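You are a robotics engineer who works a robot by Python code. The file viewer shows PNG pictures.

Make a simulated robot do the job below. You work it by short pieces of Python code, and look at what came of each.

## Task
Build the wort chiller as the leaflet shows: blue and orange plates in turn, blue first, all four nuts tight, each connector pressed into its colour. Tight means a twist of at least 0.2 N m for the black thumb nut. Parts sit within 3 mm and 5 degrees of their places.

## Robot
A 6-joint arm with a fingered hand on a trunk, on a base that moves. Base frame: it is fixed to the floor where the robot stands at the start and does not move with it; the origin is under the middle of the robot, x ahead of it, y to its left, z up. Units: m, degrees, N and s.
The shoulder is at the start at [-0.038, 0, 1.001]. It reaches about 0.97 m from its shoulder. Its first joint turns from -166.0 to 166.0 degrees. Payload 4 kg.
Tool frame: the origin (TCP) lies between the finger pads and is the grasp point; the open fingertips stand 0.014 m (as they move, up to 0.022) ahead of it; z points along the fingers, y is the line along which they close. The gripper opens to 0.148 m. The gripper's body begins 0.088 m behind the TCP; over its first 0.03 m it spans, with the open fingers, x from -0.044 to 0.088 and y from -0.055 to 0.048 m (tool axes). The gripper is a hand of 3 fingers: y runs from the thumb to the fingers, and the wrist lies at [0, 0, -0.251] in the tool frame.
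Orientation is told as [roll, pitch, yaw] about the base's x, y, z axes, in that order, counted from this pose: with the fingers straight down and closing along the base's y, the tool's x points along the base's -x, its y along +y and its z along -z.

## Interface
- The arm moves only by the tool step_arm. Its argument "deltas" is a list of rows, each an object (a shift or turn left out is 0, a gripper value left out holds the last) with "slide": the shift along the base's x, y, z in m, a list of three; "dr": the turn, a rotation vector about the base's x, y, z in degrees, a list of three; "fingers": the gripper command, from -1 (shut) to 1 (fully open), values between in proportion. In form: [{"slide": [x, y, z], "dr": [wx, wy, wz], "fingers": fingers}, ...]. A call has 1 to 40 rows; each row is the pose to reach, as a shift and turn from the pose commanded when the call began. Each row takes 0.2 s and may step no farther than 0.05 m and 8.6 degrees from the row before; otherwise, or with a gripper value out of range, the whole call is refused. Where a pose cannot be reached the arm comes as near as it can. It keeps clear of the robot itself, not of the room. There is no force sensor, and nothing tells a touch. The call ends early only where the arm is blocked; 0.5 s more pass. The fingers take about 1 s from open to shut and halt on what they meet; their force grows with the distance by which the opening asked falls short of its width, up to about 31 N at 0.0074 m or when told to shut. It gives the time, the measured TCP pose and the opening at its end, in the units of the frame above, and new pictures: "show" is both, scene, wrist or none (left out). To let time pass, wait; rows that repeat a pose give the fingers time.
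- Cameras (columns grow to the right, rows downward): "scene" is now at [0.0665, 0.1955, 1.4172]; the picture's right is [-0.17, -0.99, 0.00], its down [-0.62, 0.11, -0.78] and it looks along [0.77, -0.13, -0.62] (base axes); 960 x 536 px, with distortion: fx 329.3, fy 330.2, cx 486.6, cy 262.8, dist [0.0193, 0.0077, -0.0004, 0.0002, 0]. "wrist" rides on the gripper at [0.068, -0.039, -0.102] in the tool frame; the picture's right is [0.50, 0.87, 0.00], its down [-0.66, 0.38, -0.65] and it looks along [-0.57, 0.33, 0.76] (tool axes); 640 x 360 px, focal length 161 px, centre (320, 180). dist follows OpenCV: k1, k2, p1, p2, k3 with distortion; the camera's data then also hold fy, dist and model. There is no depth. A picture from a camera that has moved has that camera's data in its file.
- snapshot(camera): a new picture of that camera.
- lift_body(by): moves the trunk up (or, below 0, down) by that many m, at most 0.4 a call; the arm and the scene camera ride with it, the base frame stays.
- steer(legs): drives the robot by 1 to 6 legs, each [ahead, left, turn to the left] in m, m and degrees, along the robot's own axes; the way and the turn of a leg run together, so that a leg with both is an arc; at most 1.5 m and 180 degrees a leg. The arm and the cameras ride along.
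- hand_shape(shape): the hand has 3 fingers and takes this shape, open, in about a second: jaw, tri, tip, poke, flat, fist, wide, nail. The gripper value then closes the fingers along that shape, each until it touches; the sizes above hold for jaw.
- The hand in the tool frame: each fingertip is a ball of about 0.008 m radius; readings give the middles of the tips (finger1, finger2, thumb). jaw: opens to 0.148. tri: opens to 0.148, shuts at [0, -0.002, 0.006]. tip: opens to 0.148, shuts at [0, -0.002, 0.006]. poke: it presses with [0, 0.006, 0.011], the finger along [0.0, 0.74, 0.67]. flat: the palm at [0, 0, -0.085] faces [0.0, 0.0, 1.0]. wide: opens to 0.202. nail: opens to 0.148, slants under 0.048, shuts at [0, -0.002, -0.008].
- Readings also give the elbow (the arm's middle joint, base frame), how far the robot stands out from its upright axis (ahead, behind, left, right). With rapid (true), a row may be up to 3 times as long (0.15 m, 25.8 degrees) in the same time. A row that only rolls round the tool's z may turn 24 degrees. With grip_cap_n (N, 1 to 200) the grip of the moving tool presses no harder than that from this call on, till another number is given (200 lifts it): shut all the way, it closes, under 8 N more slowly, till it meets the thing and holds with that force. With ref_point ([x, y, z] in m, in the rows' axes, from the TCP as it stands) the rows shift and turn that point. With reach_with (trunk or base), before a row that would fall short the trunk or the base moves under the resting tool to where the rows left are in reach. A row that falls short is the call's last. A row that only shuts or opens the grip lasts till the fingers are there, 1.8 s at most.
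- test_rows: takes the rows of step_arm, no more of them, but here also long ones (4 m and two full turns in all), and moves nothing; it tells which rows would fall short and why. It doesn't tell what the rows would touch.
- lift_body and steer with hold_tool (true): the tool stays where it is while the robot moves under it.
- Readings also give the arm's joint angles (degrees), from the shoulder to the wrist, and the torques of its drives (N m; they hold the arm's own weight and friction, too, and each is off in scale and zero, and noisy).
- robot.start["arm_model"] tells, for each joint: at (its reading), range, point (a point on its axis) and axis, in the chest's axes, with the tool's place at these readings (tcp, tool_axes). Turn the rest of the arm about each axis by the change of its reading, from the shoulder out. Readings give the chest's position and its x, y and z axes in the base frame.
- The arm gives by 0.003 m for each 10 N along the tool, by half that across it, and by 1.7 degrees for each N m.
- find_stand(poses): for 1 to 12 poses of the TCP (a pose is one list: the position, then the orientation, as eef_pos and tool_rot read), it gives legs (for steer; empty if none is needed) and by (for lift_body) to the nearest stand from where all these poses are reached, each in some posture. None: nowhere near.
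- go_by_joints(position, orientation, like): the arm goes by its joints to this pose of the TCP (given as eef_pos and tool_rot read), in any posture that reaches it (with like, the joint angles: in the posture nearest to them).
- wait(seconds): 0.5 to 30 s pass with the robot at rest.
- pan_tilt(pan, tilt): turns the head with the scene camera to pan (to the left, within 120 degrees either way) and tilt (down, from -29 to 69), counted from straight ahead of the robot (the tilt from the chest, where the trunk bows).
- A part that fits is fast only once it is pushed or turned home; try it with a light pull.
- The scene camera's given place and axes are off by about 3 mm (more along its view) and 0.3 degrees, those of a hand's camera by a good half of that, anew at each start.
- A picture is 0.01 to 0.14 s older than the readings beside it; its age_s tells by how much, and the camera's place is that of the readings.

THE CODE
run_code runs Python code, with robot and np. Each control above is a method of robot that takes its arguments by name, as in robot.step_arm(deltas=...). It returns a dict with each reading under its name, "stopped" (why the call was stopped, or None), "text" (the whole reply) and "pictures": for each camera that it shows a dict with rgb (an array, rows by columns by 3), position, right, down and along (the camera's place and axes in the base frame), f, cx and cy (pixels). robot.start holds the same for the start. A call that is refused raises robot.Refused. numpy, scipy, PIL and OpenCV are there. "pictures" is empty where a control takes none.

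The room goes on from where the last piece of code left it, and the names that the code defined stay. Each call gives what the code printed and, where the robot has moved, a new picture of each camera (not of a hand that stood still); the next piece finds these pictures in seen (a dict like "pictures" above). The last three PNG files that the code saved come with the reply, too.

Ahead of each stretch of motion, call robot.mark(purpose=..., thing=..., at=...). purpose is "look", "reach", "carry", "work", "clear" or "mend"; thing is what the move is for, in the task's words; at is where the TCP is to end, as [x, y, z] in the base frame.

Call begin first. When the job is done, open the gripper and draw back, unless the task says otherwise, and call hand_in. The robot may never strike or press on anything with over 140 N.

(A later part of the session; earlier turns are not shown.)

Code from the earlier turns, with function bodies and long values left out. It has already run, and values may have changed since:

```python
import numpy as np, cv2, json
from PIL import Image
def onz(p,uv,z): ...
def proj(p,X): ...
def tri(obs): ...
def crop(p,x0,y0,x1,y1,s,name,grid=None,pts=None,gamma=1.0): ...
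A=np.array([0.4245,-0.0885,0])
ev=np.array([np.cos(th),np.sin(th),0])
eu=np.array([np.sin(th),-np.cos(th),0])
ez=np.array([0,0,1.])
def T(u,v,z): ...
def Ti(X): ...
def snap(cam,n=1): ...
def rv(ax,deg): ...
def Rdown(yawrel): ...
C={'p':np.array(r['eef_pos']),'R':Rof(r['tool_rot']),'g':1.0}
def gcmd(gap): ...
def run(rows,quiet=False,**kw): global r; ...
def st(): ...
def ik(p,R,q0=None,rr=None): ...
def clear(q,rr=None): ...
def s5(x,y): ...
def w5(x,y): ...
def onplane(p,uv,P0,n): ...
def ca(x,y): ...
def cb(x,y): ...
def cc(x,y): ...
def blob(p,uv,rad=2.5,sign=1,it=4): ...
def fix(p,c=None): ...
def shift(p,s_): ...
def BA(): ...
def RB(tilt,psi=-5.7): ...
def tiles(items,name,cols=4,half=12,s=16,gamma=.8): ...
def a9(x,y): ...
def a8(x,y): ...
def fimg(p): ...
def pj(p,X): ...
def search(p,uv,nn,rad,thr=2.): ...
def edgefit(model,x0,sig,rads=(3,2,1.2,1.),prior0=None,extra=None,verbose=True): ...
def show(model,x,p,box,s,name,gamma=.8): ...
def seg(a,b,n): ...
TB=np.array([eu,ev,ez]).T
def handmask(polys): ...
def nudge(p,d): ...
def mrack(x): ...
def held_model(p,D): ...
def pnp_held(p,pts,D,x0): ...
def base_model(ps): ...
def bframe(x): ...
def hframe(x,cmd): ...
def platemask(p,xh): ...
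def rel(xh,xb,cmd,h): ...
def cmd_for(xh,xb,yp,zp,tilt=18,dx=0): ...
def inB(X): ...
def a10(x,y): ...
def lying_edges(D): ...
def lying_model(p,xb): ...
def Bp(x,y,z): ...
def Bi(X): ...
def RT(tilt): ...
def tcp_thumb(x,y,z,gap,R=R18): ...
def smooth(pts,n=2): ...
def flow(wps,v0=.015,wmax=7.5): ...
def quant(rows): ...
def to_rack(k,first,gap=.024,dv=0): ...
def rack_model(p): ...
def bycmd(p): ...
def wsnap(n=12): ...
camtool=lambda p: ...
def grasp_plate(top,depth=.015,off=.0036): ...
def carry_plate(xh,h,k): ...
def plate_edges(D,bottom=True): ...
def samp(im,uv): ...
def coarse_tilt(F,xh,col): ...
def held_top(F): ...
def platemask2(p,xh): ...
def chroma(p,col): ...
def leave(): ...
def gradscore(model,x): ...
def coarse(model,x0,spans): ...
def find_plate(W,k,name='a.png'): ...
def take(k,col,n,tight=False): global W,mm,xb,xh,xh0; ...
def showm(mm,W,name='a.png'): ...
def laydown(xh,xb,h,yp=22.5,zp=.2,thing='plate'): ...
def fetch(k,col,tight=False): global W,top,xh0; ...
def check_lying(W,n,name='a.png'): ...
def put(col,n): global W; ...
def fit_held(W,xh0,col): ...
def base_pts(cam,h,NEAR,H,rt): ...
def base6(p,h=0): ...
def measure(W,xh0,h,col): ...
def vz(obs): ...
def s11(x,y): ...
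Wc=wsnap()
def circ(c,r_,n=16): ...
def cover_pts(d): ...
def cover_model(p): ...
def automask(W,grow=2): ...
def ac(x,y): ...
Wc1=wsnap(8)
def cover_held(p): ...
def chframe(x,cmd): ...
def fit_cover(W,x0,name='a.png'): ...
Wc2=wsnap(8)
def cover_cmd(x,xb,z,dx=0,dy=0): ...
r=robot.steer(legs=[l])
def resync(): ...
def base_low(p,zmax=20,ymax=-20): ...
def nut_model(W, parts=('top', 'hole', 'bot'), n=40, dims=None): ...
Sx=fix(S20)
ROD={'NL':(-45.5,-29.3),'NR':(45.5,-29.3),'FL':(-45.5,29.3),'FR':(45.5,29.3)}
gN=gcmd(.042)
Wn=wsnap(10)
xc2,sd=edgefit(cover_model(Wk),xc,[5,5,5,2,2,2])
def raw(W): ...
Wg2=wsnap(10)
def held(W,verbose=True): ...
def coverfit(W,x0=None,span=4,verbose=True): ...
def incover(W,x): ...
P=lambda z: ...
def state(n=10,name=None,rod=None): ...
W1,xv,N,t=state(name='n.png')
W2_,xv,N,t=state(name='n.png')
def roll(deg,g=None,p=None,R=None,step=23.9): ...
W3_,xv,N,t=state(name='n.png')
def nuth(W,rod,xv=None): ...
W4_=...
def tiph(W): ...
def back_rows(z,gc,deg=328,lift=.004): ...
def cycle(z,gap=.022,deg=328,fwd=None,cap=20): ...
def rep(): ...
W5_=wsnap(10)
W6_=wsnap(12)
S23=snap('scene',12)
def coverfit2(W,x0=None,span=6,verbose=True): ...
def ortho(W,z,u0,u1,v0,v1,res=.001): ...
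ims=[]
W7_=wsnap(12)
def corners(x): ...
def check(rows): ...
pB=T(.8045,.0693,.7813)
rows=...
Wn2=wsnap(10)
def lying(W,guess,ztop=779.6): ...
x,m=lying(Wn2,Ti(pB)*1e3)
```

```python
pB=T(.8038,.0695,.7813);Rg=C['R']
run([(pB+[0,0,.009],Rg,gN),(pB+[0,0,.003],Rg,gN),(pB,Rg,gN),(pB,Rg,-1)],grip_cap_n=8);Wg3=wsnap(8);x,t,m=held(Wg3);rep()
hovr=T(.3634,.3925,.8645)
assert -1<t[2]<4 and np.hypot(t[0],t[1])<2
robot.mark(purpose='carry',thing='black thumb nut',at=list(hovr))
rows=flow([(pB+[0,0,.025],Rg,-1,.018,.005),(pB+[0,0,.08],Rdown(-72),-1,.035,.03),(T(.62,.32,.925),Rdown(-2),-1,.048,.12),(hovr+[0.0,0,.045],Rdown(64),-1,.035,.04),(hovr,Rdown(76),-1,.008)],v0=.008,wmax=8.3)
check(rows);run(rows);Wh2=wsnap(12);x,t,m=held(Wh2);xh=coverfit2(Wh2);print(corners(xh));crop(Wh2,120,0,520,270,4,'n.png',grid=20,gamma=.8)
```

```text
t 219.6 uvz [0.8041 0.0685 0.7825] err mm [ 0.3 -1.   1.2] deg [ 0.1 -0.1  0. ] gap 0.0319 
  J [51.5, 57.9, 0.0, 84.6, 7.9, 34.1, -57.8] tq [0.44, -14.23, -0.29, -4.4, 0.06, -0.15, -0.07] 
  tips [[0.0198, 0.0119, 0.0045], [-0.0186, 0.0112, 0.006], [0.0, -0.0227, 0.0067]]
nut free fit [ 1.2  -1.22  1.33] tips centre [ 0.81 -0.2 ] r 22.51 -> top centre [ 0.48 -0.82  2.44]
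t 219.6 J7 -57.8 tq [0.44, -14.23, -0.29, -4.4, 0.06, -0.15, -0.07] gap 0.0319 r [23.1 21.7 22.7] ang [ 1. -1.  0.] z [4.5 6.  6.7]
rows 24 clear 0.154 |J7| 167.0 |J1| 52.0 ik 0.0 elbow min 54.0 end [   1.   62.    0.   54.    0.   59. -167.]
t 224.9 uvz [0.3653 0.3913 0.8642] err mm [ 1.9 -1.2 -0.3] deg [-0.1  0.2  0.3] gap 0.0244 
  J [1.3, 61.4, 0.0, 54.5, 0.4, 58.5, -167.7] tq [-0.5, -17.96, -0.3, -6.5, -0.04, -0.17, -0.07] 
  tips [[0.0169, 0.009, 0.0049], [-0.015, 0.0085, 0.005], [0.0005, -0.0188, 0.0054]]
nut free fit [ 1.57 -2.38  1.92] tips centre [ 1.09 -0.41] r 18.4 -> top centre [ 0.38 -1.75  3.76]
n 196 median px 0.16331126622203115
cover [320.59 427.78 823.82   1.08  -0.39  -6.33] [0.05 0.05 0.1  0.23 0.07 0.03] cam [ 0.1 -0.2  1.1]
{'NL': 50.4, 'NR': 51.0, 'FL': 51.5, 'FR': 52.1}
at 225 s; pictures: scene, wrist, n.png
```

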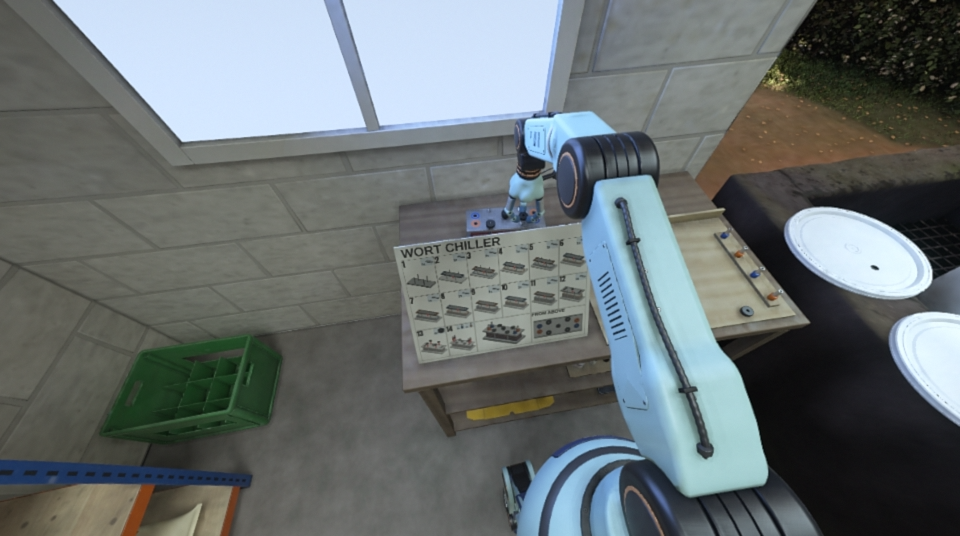

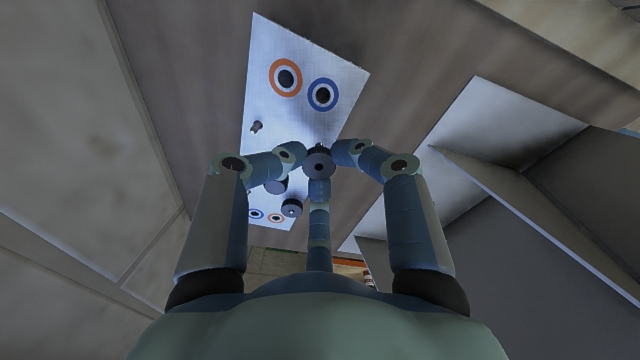

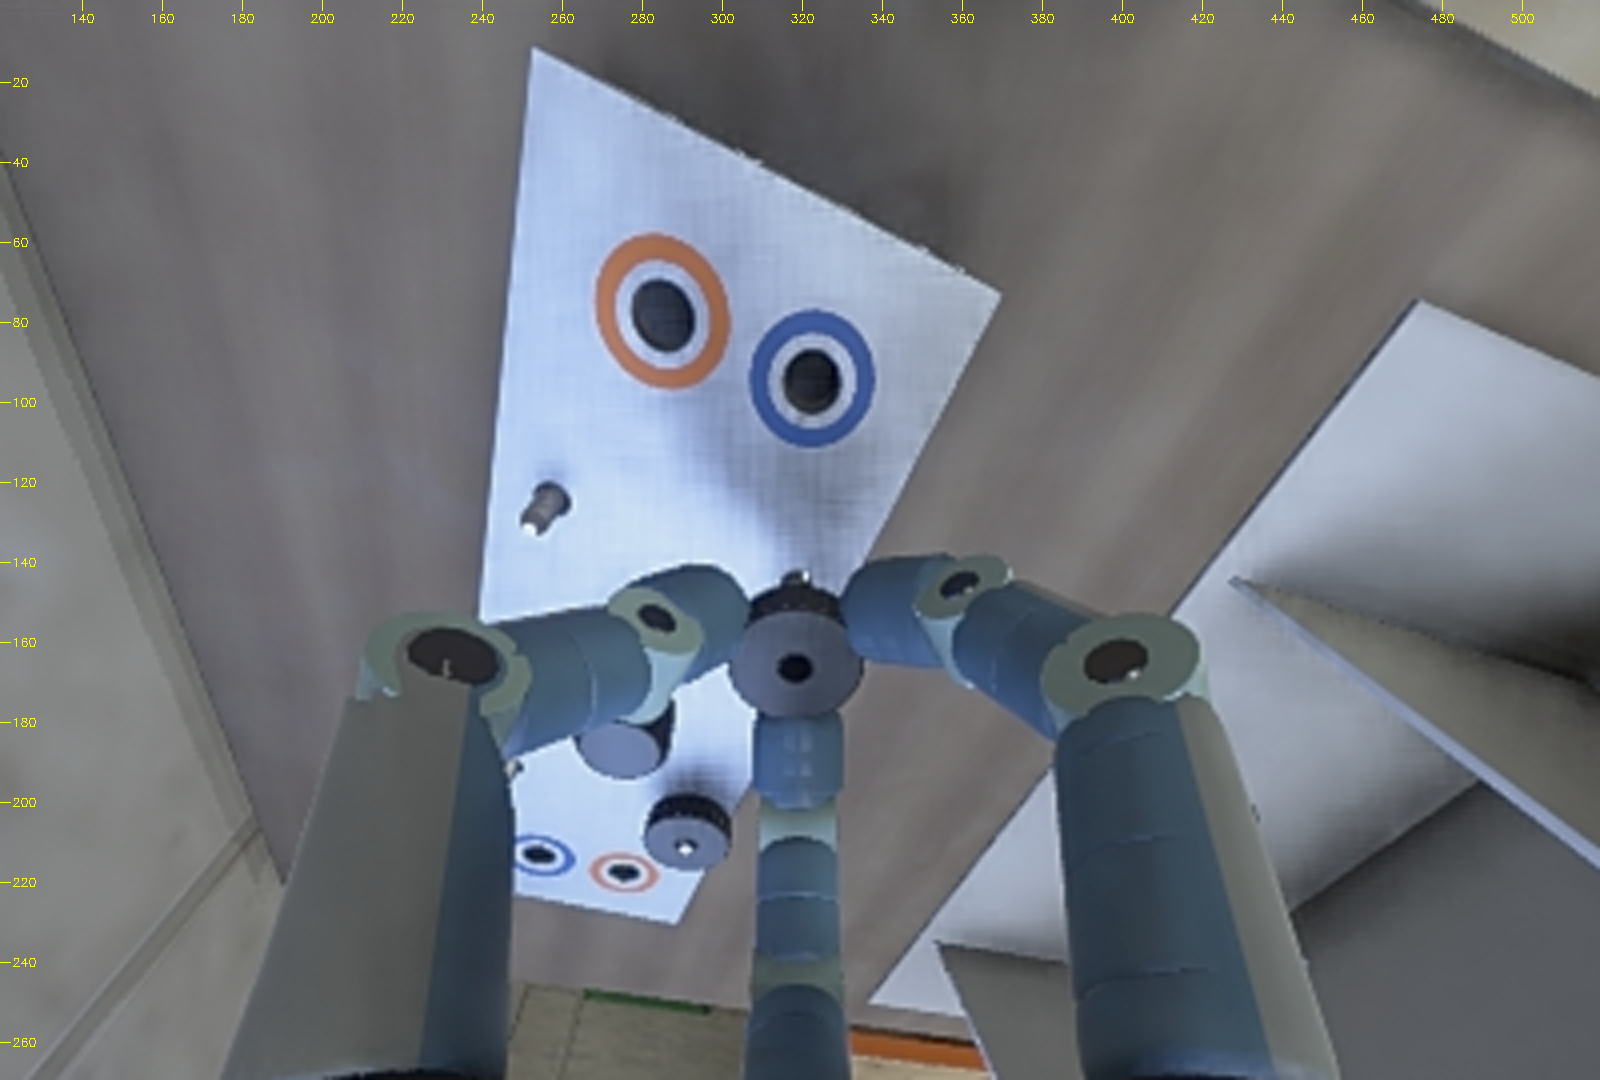

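```python
Wh2['mask']=automask(Wh2,1)
c,R_=bframe(xh);m=nut_model(Wh2);X0=Ti(c+R_@np.array([-45.5,-29,13.5])*1e-3)*1e3
x,sd=edgefit(m,np.r_[X0,13.9,10,3.28],[2,2,.01,.5,2,.01],rads=(3,2,1.2,1),verbose=False);print(x.round(2),sd.round(2))
Q_=incover(Wh2,xh);uvc=pj(Wh2,T(*(x[:3]*1e-3)))[0];print(uvc)
for h in (11,12,13,14,15): print(h,(onz(Q_,uvc,h*1e-3)*1e3).round(1))
Q7=incover(W7_,coverfit2(W7_,verbose=False))
for k,obs in {'NLtip':[(Q7,(318.7,149)),(Q_,(290.8,211.4))],'NLtop':[(Q7,(318.6,147.8)),(Q_,uvc)],'FRtip':[(Q7,(431.8,42.8)),(Q_,(252,131.4))]}.items():
    X,e=tri(obs);print(k,(X*1e3).round(2),e)
a=show(m,x,Wh2,(270,185,315,230),20,None,gamma=.6);b=crop(Wh2,297,135,342,180,20,None,grid=5,gamma=.6)
Image.fromarray(np.hstack([a,b])).save('n.png')
_=crop(Wn2,455,190,505,230,20,'m.png',grid=5,gamma=.6)
```

```text
[270.69 404.13 836.46  13.97   9.72   3.28] [0.2  0.12 0.01 0.16 0.36 0.01]
[291.1236 210.8834]
11 [-50.2 -29.4  11. ]
12 [-48.9 -29.1  12. ]
13 [-47.6 -28.9  13. ]
14 [-46.3 -28.6  14. ]
15 [-45.  -28.4  15. ]
NLtip [-46.17 -28.41  15.06] [array([ 0. , -0.1]), array([0.1, 0.1])]
NLtop [-46.3  -28.39  13.73] [array([-0. ,  0.4]), array([-0.2, -0.2])]
FRtip [44.76 30.42 13.77] [array([-0.3,  0.6]), array([-0.3, -0.2])]
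at 225 s; pictures: n.png, m.png
```

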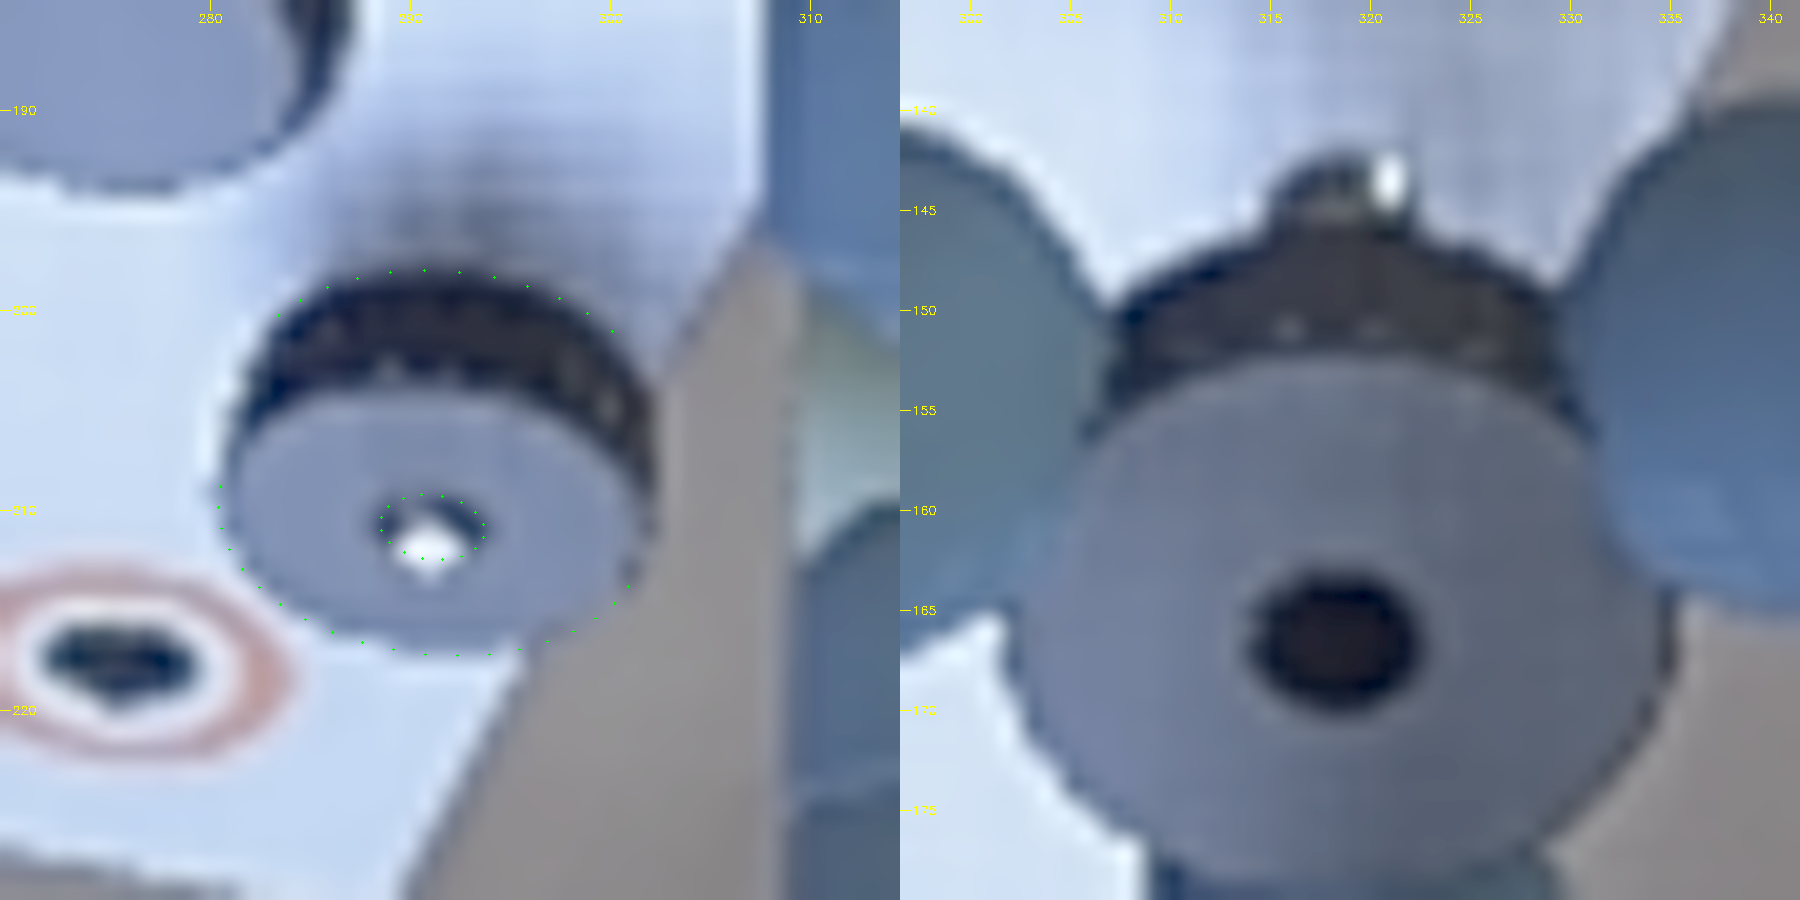

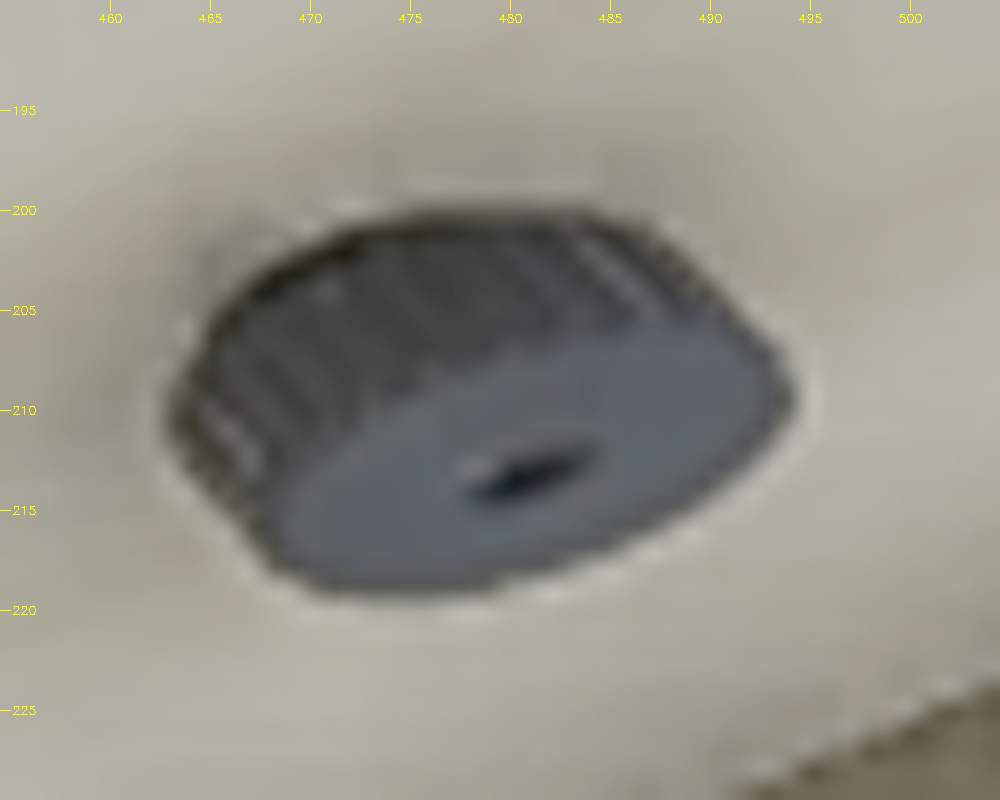

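```python
RODC={k:np.array([x_-.7,y_+1.0]) for k,(x_,y_) in ROD.items()}
c,R_=bframe(xh);rod=Ti(c+R_@np.array([*RODC['NR'],14.5])*1e-3)*1e3;t=np.array([.6,-1.85,3.4]);off=(C['R']@t)@TB
print(rod,Ti(C['p'])*1e3,off)
cur=Ti(C['p'])[:2]*1e3;a1=cur+.85*(rod[:2]-off[:2]-cur);ax=cur+.85*(rod[:2]-cur);print(a1,ax)
Rr=C['R'];zs=838.8+.3+3.4-.7
robot.mark(purpose='carry',thing='black thumb nut',at=list(P(zs)))
Pa=lambda a,z:T(a[0]*1e-3,a[1]*1e-3,z*1e-3)
run([(Pa(a1,z),Rr,-1) for z in (860,855.5,851.5,848,845)]+[(Pa((a1+ax)/2,843),Rr,-1),(P(zs),Rr,-1)]);rep()
W8_=wsnap(12);print(tiph(W8_));x=coverfit2(W8_);print(corners(x));_=crop(W8_,280,130,360,200,14,'n.png',grid=10,gamma=.7)
```

```text
[361.8761 394.4584 838.0868] [363.4 392.5 864.5] [ 1.0297  1.6499 -3.4   ]
[361.2294 392.7622] [362.1047 394.1646]
t 226.6 uvz [0.3609 0.3929 0.8437] err mm [-1.2 -1.3  1.9] deg [-0.1  0.1  0.2] gap 0.0244 
  J [1.1, 64.0, 0.0, 53.0, 0.4, 57.5, -167.3] tq [-0.04, -17.89, -0.35, -7.41, -0.09, -1.2, -0.09] 
  tips [[0.017, 0.0103, 0.0046], [-0.015, 0.0085, 0.005], [-0.0004, -0.0182, 0.0048]]
t 226.6 J7 -167.3 tq [-0.04, -17.89, -0.35, -7.41, -0.09, -1.2, -0.09] gap 0.0244 r [19.9 17.2 18.2] ang [ 1.  0. -1.] z [4.6 5.  4.8]
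(np.float64(-2.51), array([319.62, 166.59]), array([319.13, 168.43]), np.float64(13.96))
n 179 median px 0.22422435358157006
cover [322.4  428.09 823.48   0.31  -0.73  -6.17] [0.03 0.05 0.08 0.21 0.06 0.03] cam [-0.7 -0.7  2.2]
{'NL': 50.1, 'NR': 51.3, 'FL': 50.5, 'FR': 51.6}
at 227 s; pictures: scene, wrist, n.png
```

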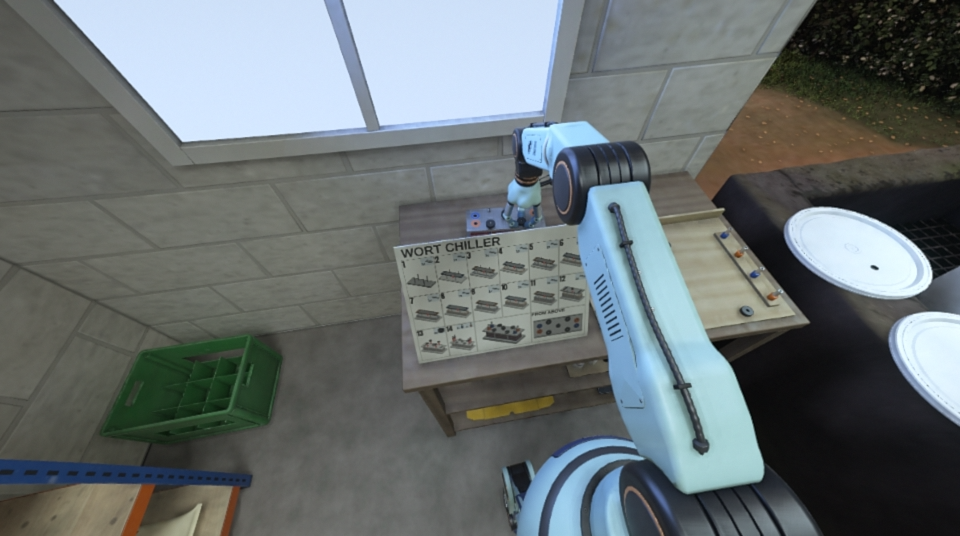

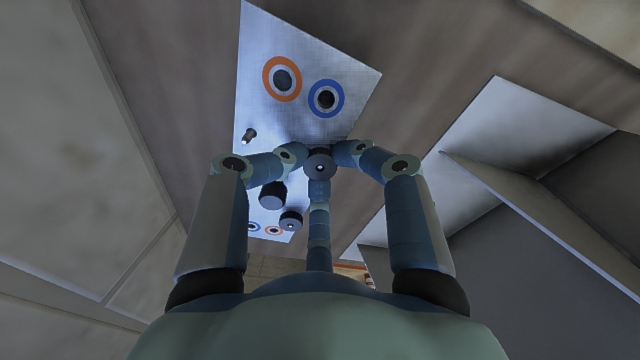

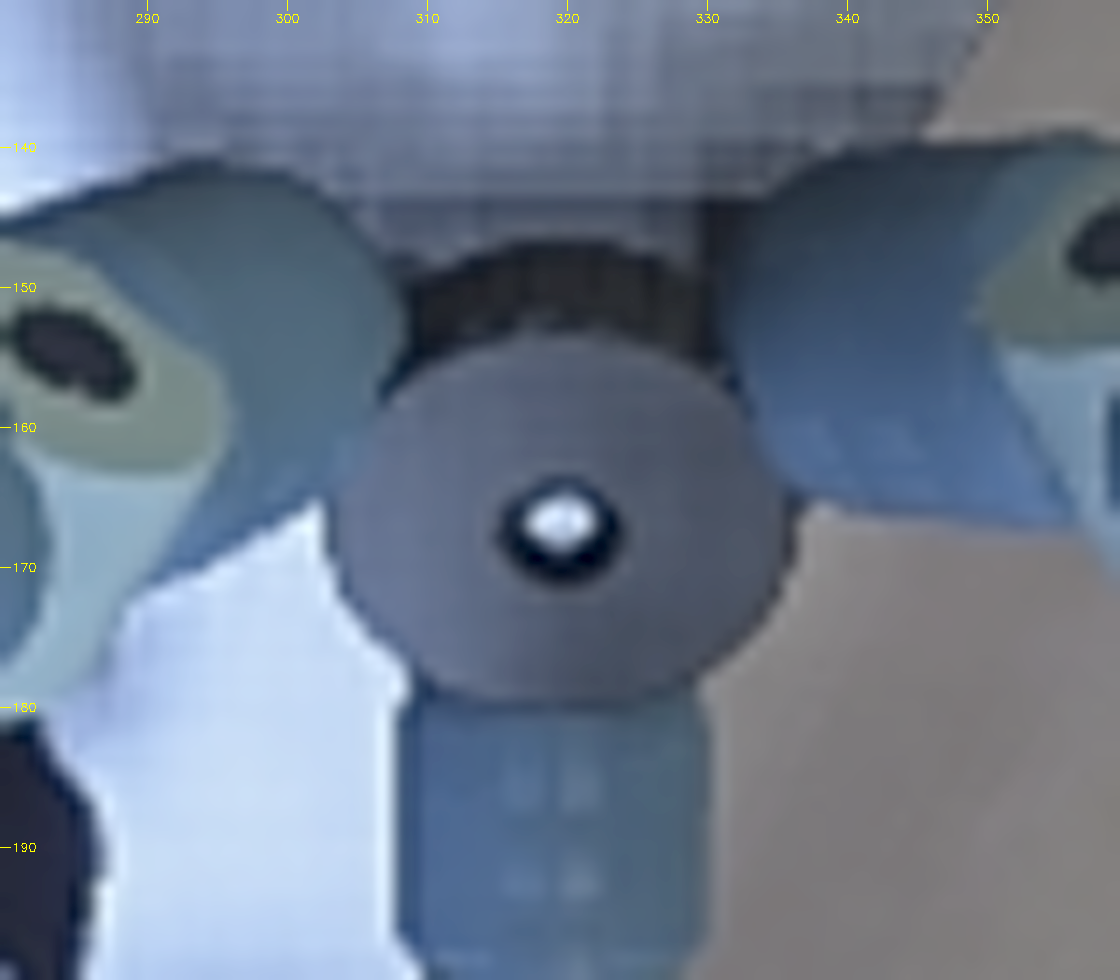

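```python
ax=np.array([362.0,392.9])
robot.mark(purpose='work',thing='black thumb nut',at=list(P(842.3)))
rows=[(P(842.3),Rr@rv([0,0,1],8),-1)];rows+=roll(326,-1,rows[0][0],rows[0][1])
run(rows);rep()
def look(name='n.png',cov=True):
    W=wsnap(12)
    if cov: x=coverfit2(W);print(corners(x))
    g_=W['f32'].mean(2);tip=tiph(W)[1];x0=int(round(tip[0]));y0=int(round(tip[1]))
    col=cv2.resize(g_[y0-22:y0+1,x0-2:x0+3].mean(1)[:,None],None,fx=1,fy=10,interpolation=cv2.INTER_CUBIC)[:,0];d=np.diff(col)
    i=np.argmax(d[30:120])+30;edge=y0-22+(i+1)/10-.5
    print('tip',tip,'near edge',round(edge,2),'-> tip over top mm',round((tip[1]-edge-13.4)/.76,2))
    if name: crop(W,280,130,360,200,14,name,grid=10,gamma=.7)
    return W
def tipover(W):
    g_=W['f32'].mean(2);tip=tiph(W)[1];x0=int(round(tip[0]));y0=int(round(tip[1]))
    col=cv2.resize(g_[y0-22:y0+1,x0-2:x0+3].mean(1)[:,None],None,fx=1,fy=10,interpolation=cv2.INTER_CUBIC)[:,0];d=np.diff(col)
    i=np.argmax(d[30:120])+30;edge=y0-22+(i+1)/10-.5;return round((tip[1]-edge-13.4)/.76,2)
print([tipover(w) for w in (W1,W2_,W3_,W4_,W5_,W6_,W8_)])
W9_=look()
```

```text
t 230.0 uvz [0.3628 0.3907 0.8418] err mm [ 0.8 -2.2 -0.5] deg [-0.4  0.  -0.2] gap 0.0235 
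  J [1.1, 64.0, 0.0, 53.0, 0.1, 57.7, 167.3] tq [-1.16, -19.02, -0.3, -8.15, 0.28, -1.14, -0.06] 
  tips [[0.0153, 0.0093, 0.0054], [-0.0149, 0.0101, 0.0049], [0.0005, -0.0184, 0.0049]]
t 230.0 J7 167.3 tq [-1.16, -19.02, -0.3, -8.15, 0.28, -1.14, -0.06] gap 0.0235 r [17.9 18.  18.4] ang [ 1. -4.  2.] z [5.4 4.9 4.9]
[np.float64(-1.92), np.float64(-0.89), np.float64(0.04), np.float64(1.61), np.float64(2.63), np.float64(1.51), np.float64(-0.28)]
n 159 median px 0.17118514592893913
cover [318.94 428.37 824.54   2.87  -0.52  -5.13] [0.03 0.04 0.1  0.18 0.07 0.03] cam [ 1.7 -2.2  0.4]
{'NL': 50.1, 'NR': 50.9, 'FL': 53.0, 'FR': 53.8}
tip [317.7  168.13] near edge 154.5 -> tip over top mm 0.3
at 230 s; pictures: scene, wrist, n.png
```

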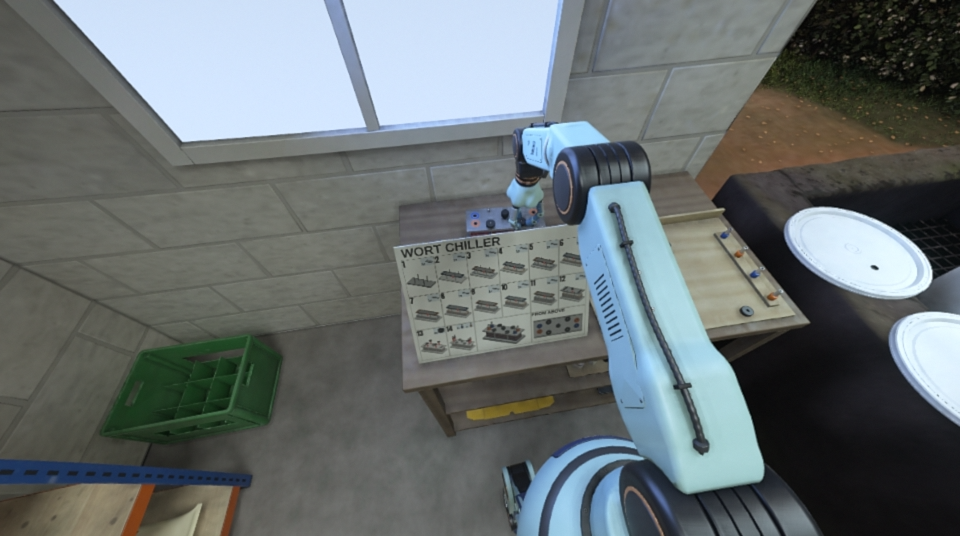

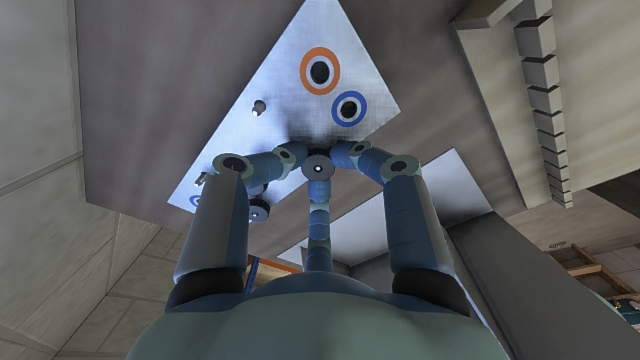

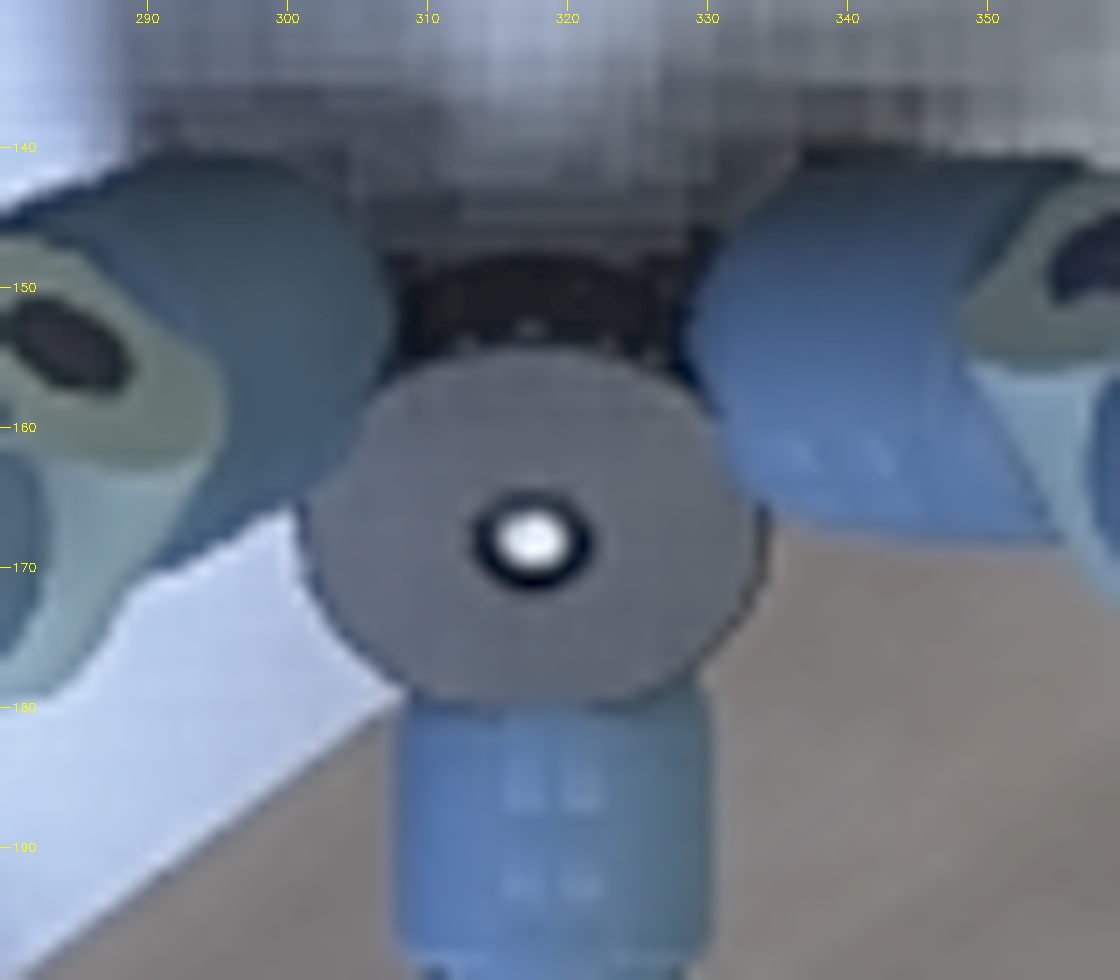

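```python
ims=[]
for W_ in (Wh2,W8_,W9_):
    x=coverfit2(W_,verbose=False);Q_=incover(W_,x);uv=pj(Q_,np.array([45.5,29.3,6])*1e-3)[0];u0,v0=int(uv[0]-18),int(uv[1]-18)
    ims.append(show(cover_model(W_),x,W_,(u0,v0,u0+36,v0+36),16,None))
Image.fromarray(np.hstack(ims)).save('n.png')
_=show(cover_model(W9_),x,W9_,(150,0,420,240),6,'m.png')
S24=snap('scene',12)
Image.fromarray(np.vstack([crop(S_,450,190,570,245,12,None,grid=10) for S_ in (S23,S24)])).save('k.png')
```

```text
at 230 s; pictures: n.png, m.png, k.png
```

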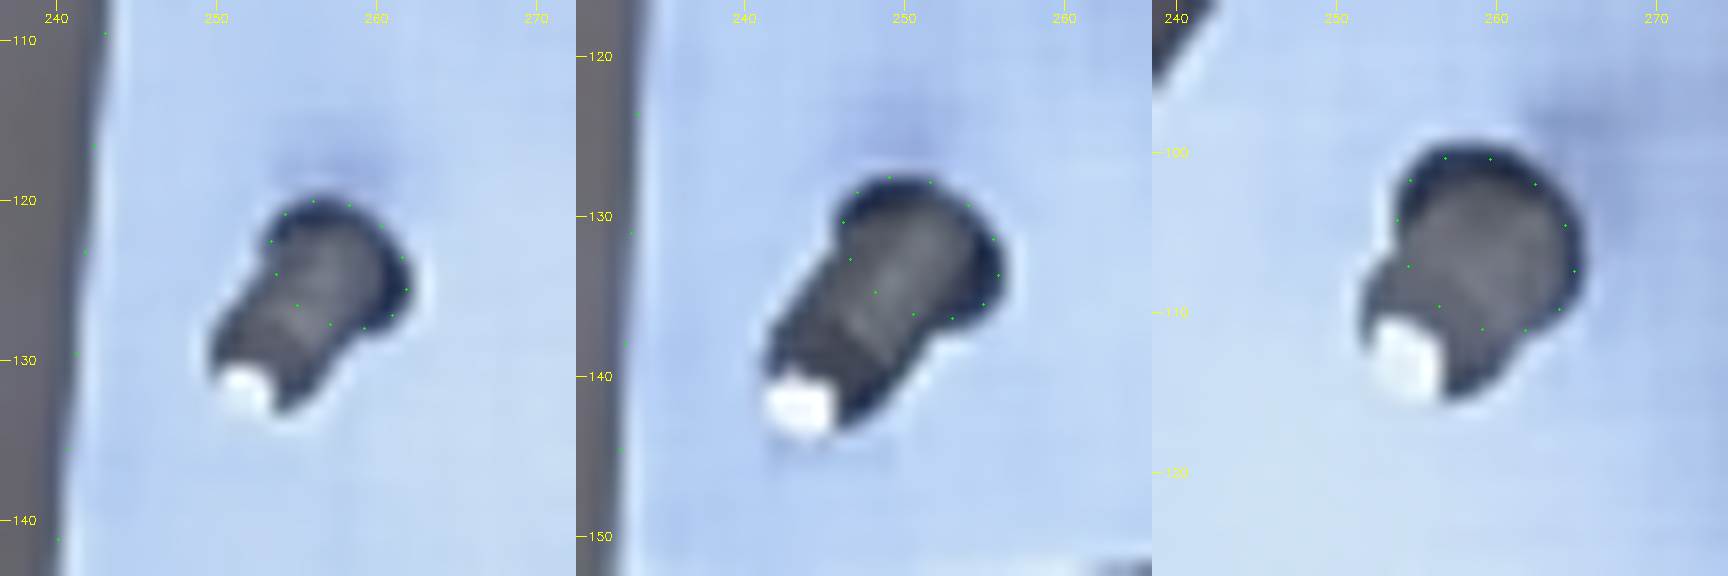

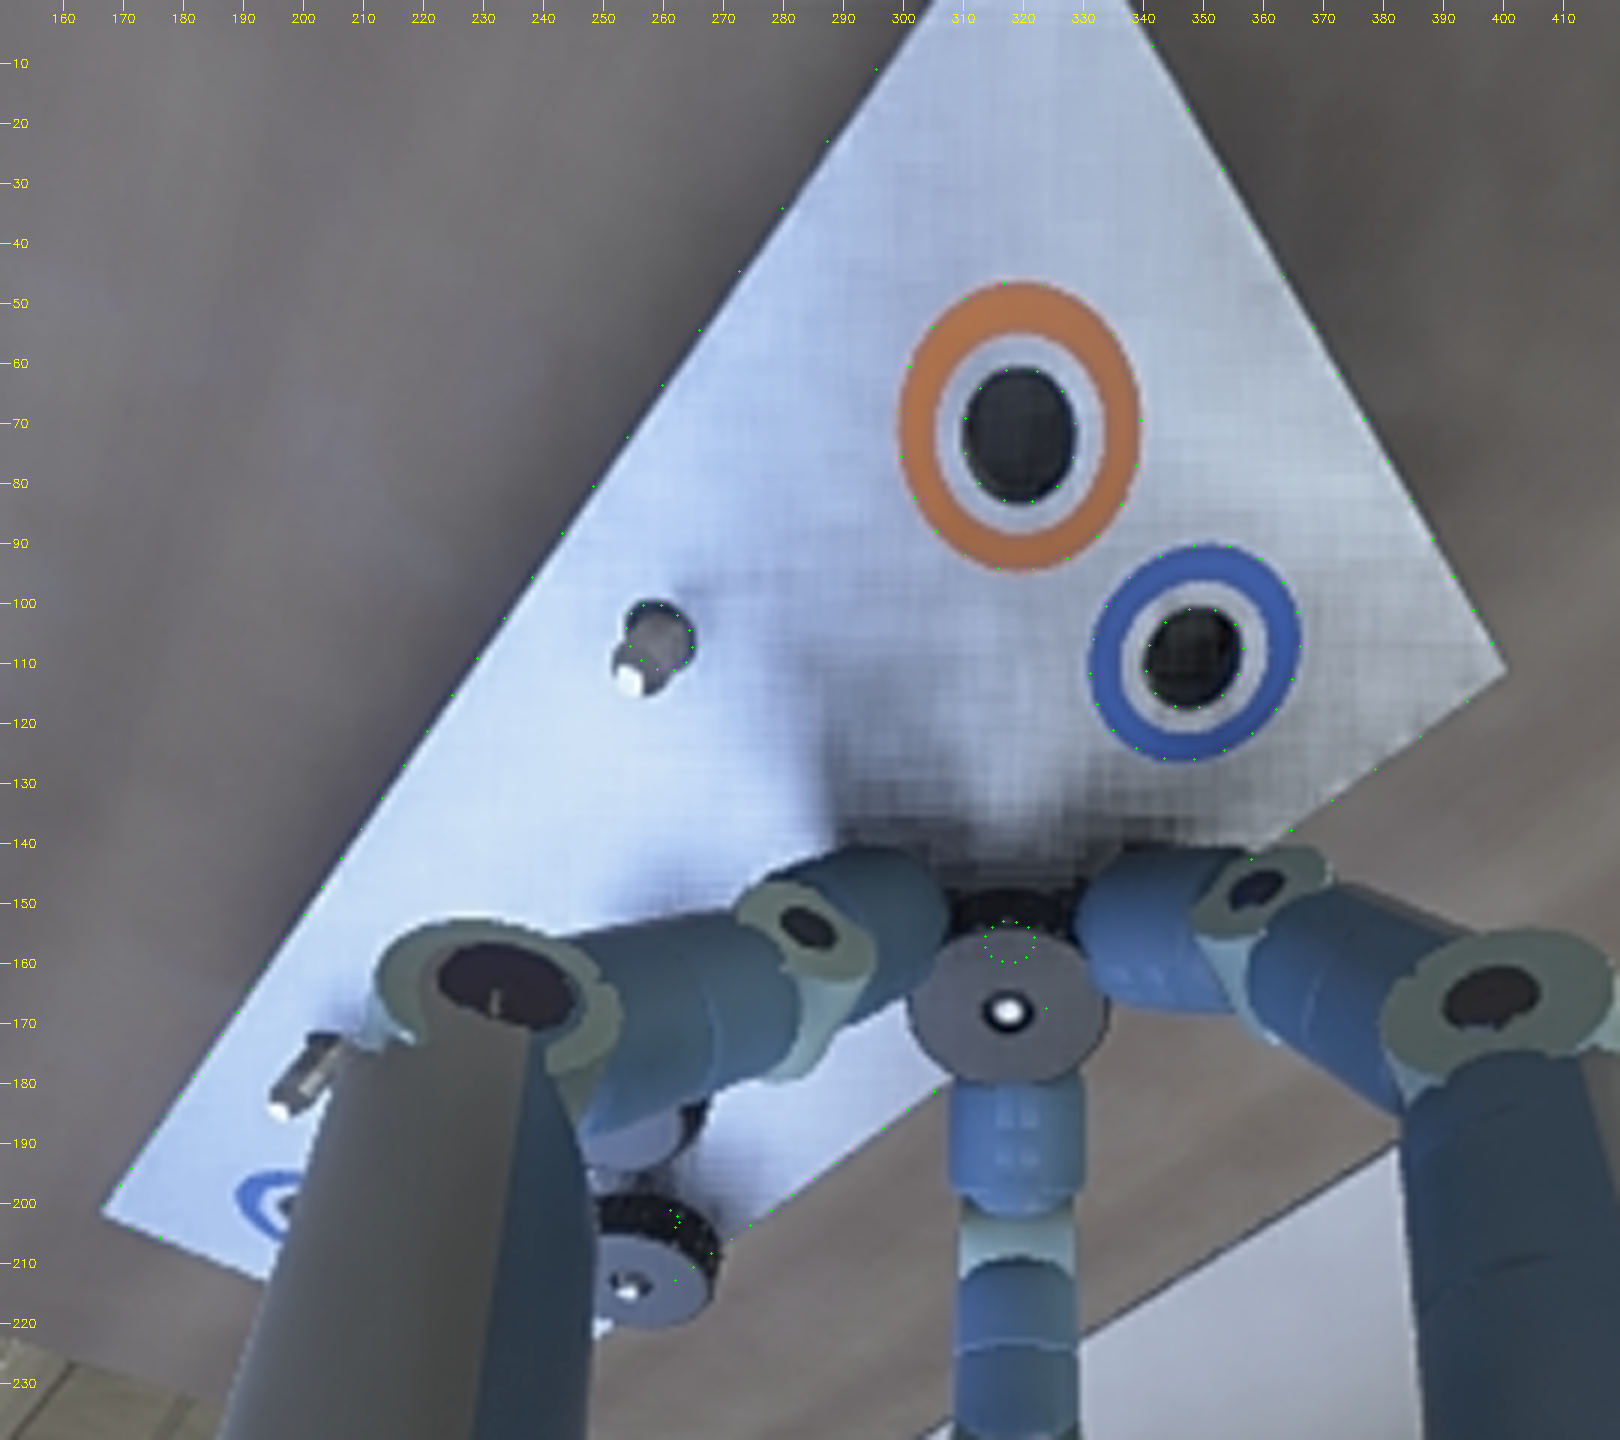

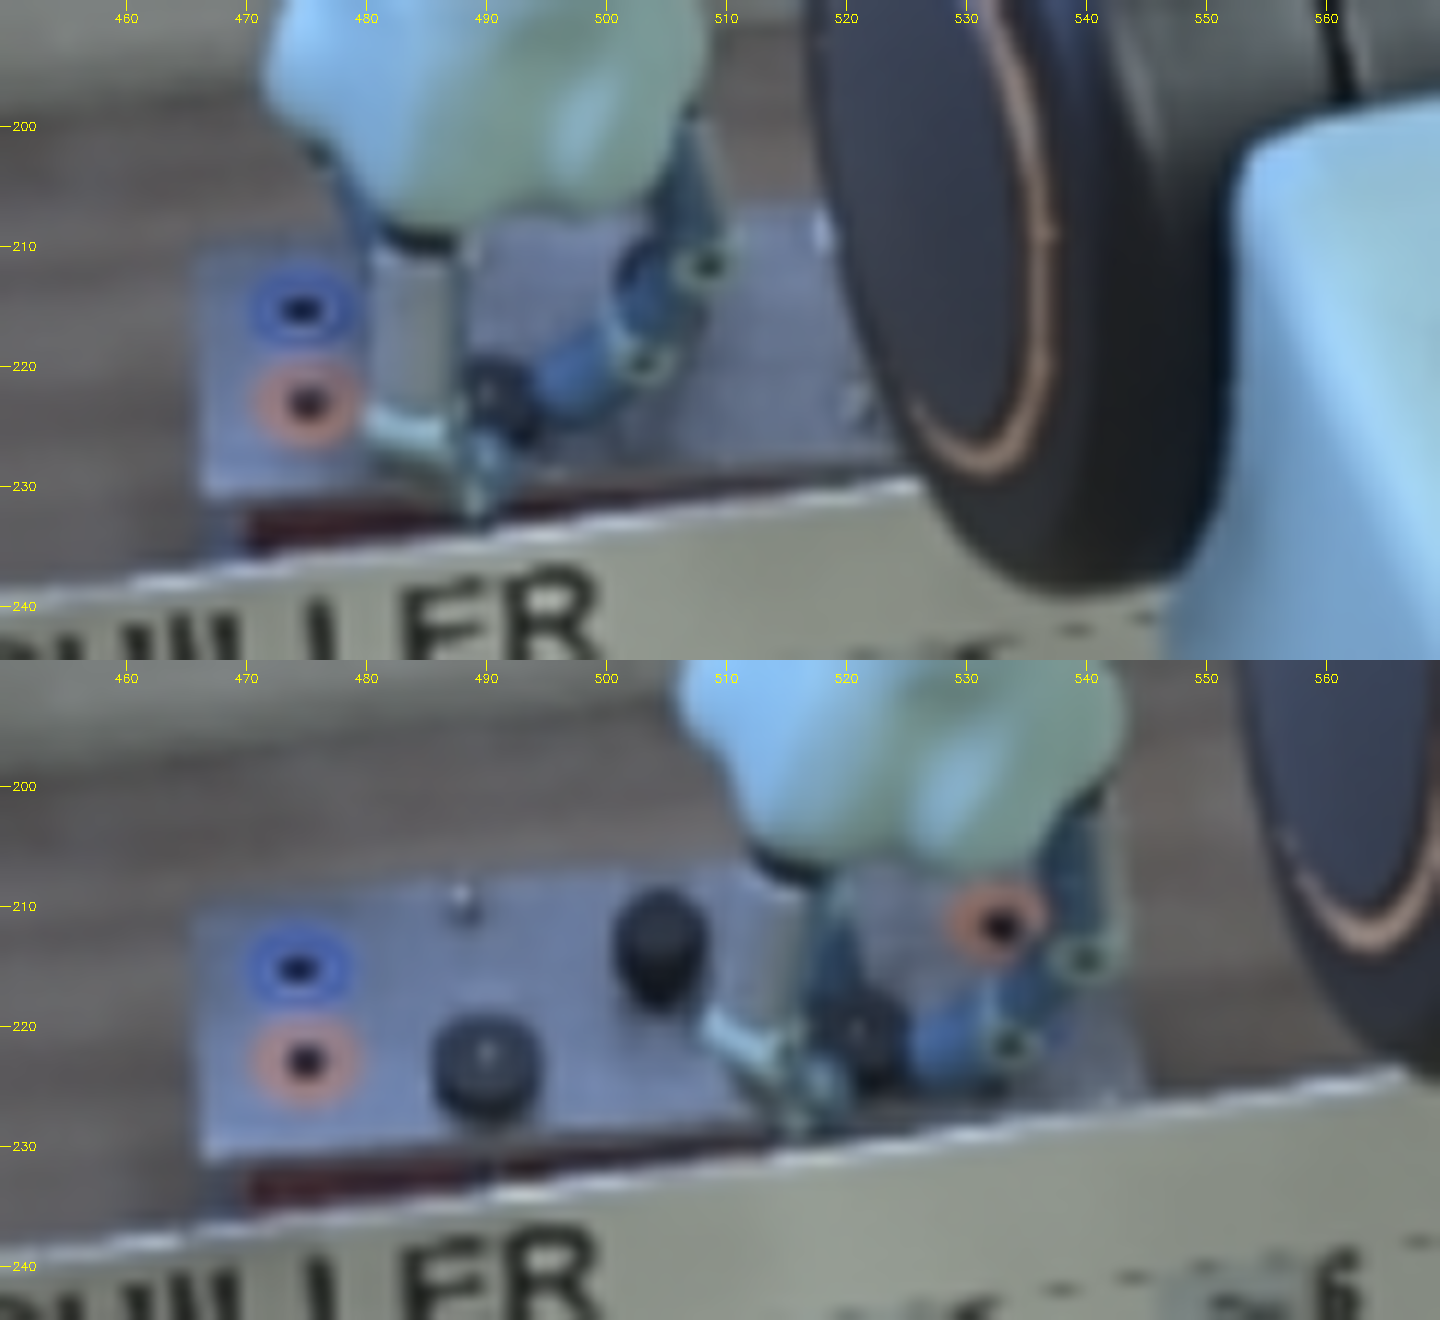

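```python
ax=np.array([362.6,391.7]);gO=gcmd(.040)
def back_rows(z,gc=-1,deg=330,lift=.011,hold=1):
    p0,R0_=C['p'],C['R'];pn=P(z);pu=pn+[0,0,lift];e=8.5
    rows=[(p0,R0_,gO),(pu,R0_@rv([0,0,1],-e),gO)]
    rows+=roll(-(deg-3*e),gO,pu,rows[-1][1],step=23.95)
    Rn=R0_@rv([0,0,1],-deg)
    return rows+[(pn+[0,0,.003],Rn@rv([0,0,1],e),gO),(pn,Rn,gO),(pn,Rn,gc)]+[(pn,Rn,gc)]*hold
robot.mark(purpose='work',thing='black thumb nut',at=list(P(841)))
run(back_rows(841),quiet=True,grip_cap_n=8);st();rep()
W10_=look('n.png')
```

```text
t 235.9 uvz [0.3621 0.392  0.841 ] err mm [-0.5  0.3  0. ] deg [0.1 0.2 0.1] gap 0.0212 
  J [1.1, 63.9, 0.0, 53.3, 0.3, 57.2, -163.3] tq [-1.06, -16.86, -0.38, -4.77, 0.19, 0.39, -0.08] 
  tips [[0.0171, 0.01, 0.0066], [-0.0162, 0.0089, 0.0057], [0.0005, -0.0182, 0.0054]]
t 235.9 J7 -163.3 tq [-1.06, -16.86, -0.38, -4.77, 0.19, 0.39, -0.08] gap 0.0212 r [19.8 18.5 18.2] ang [0. 1. 2.] z [6.6 5.7 5.4]
n 185 median px 0.20729996048779883
cover [320.73 425.83 823.6    0.68  -0.62  -5.87] [0.03 0.06 0.08 0.21 0.05 0.04] cam [ 1.2  1.4 -0.2]
{'NL': 50.2, 'NR': 51.1, 'FL': 50.9, 'FR': 51.8}
tip [319.39 168.88] near edge 155.4 -> tip over top mm 0.11
at 236 s; pictures: scene, wrist, n.png
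```

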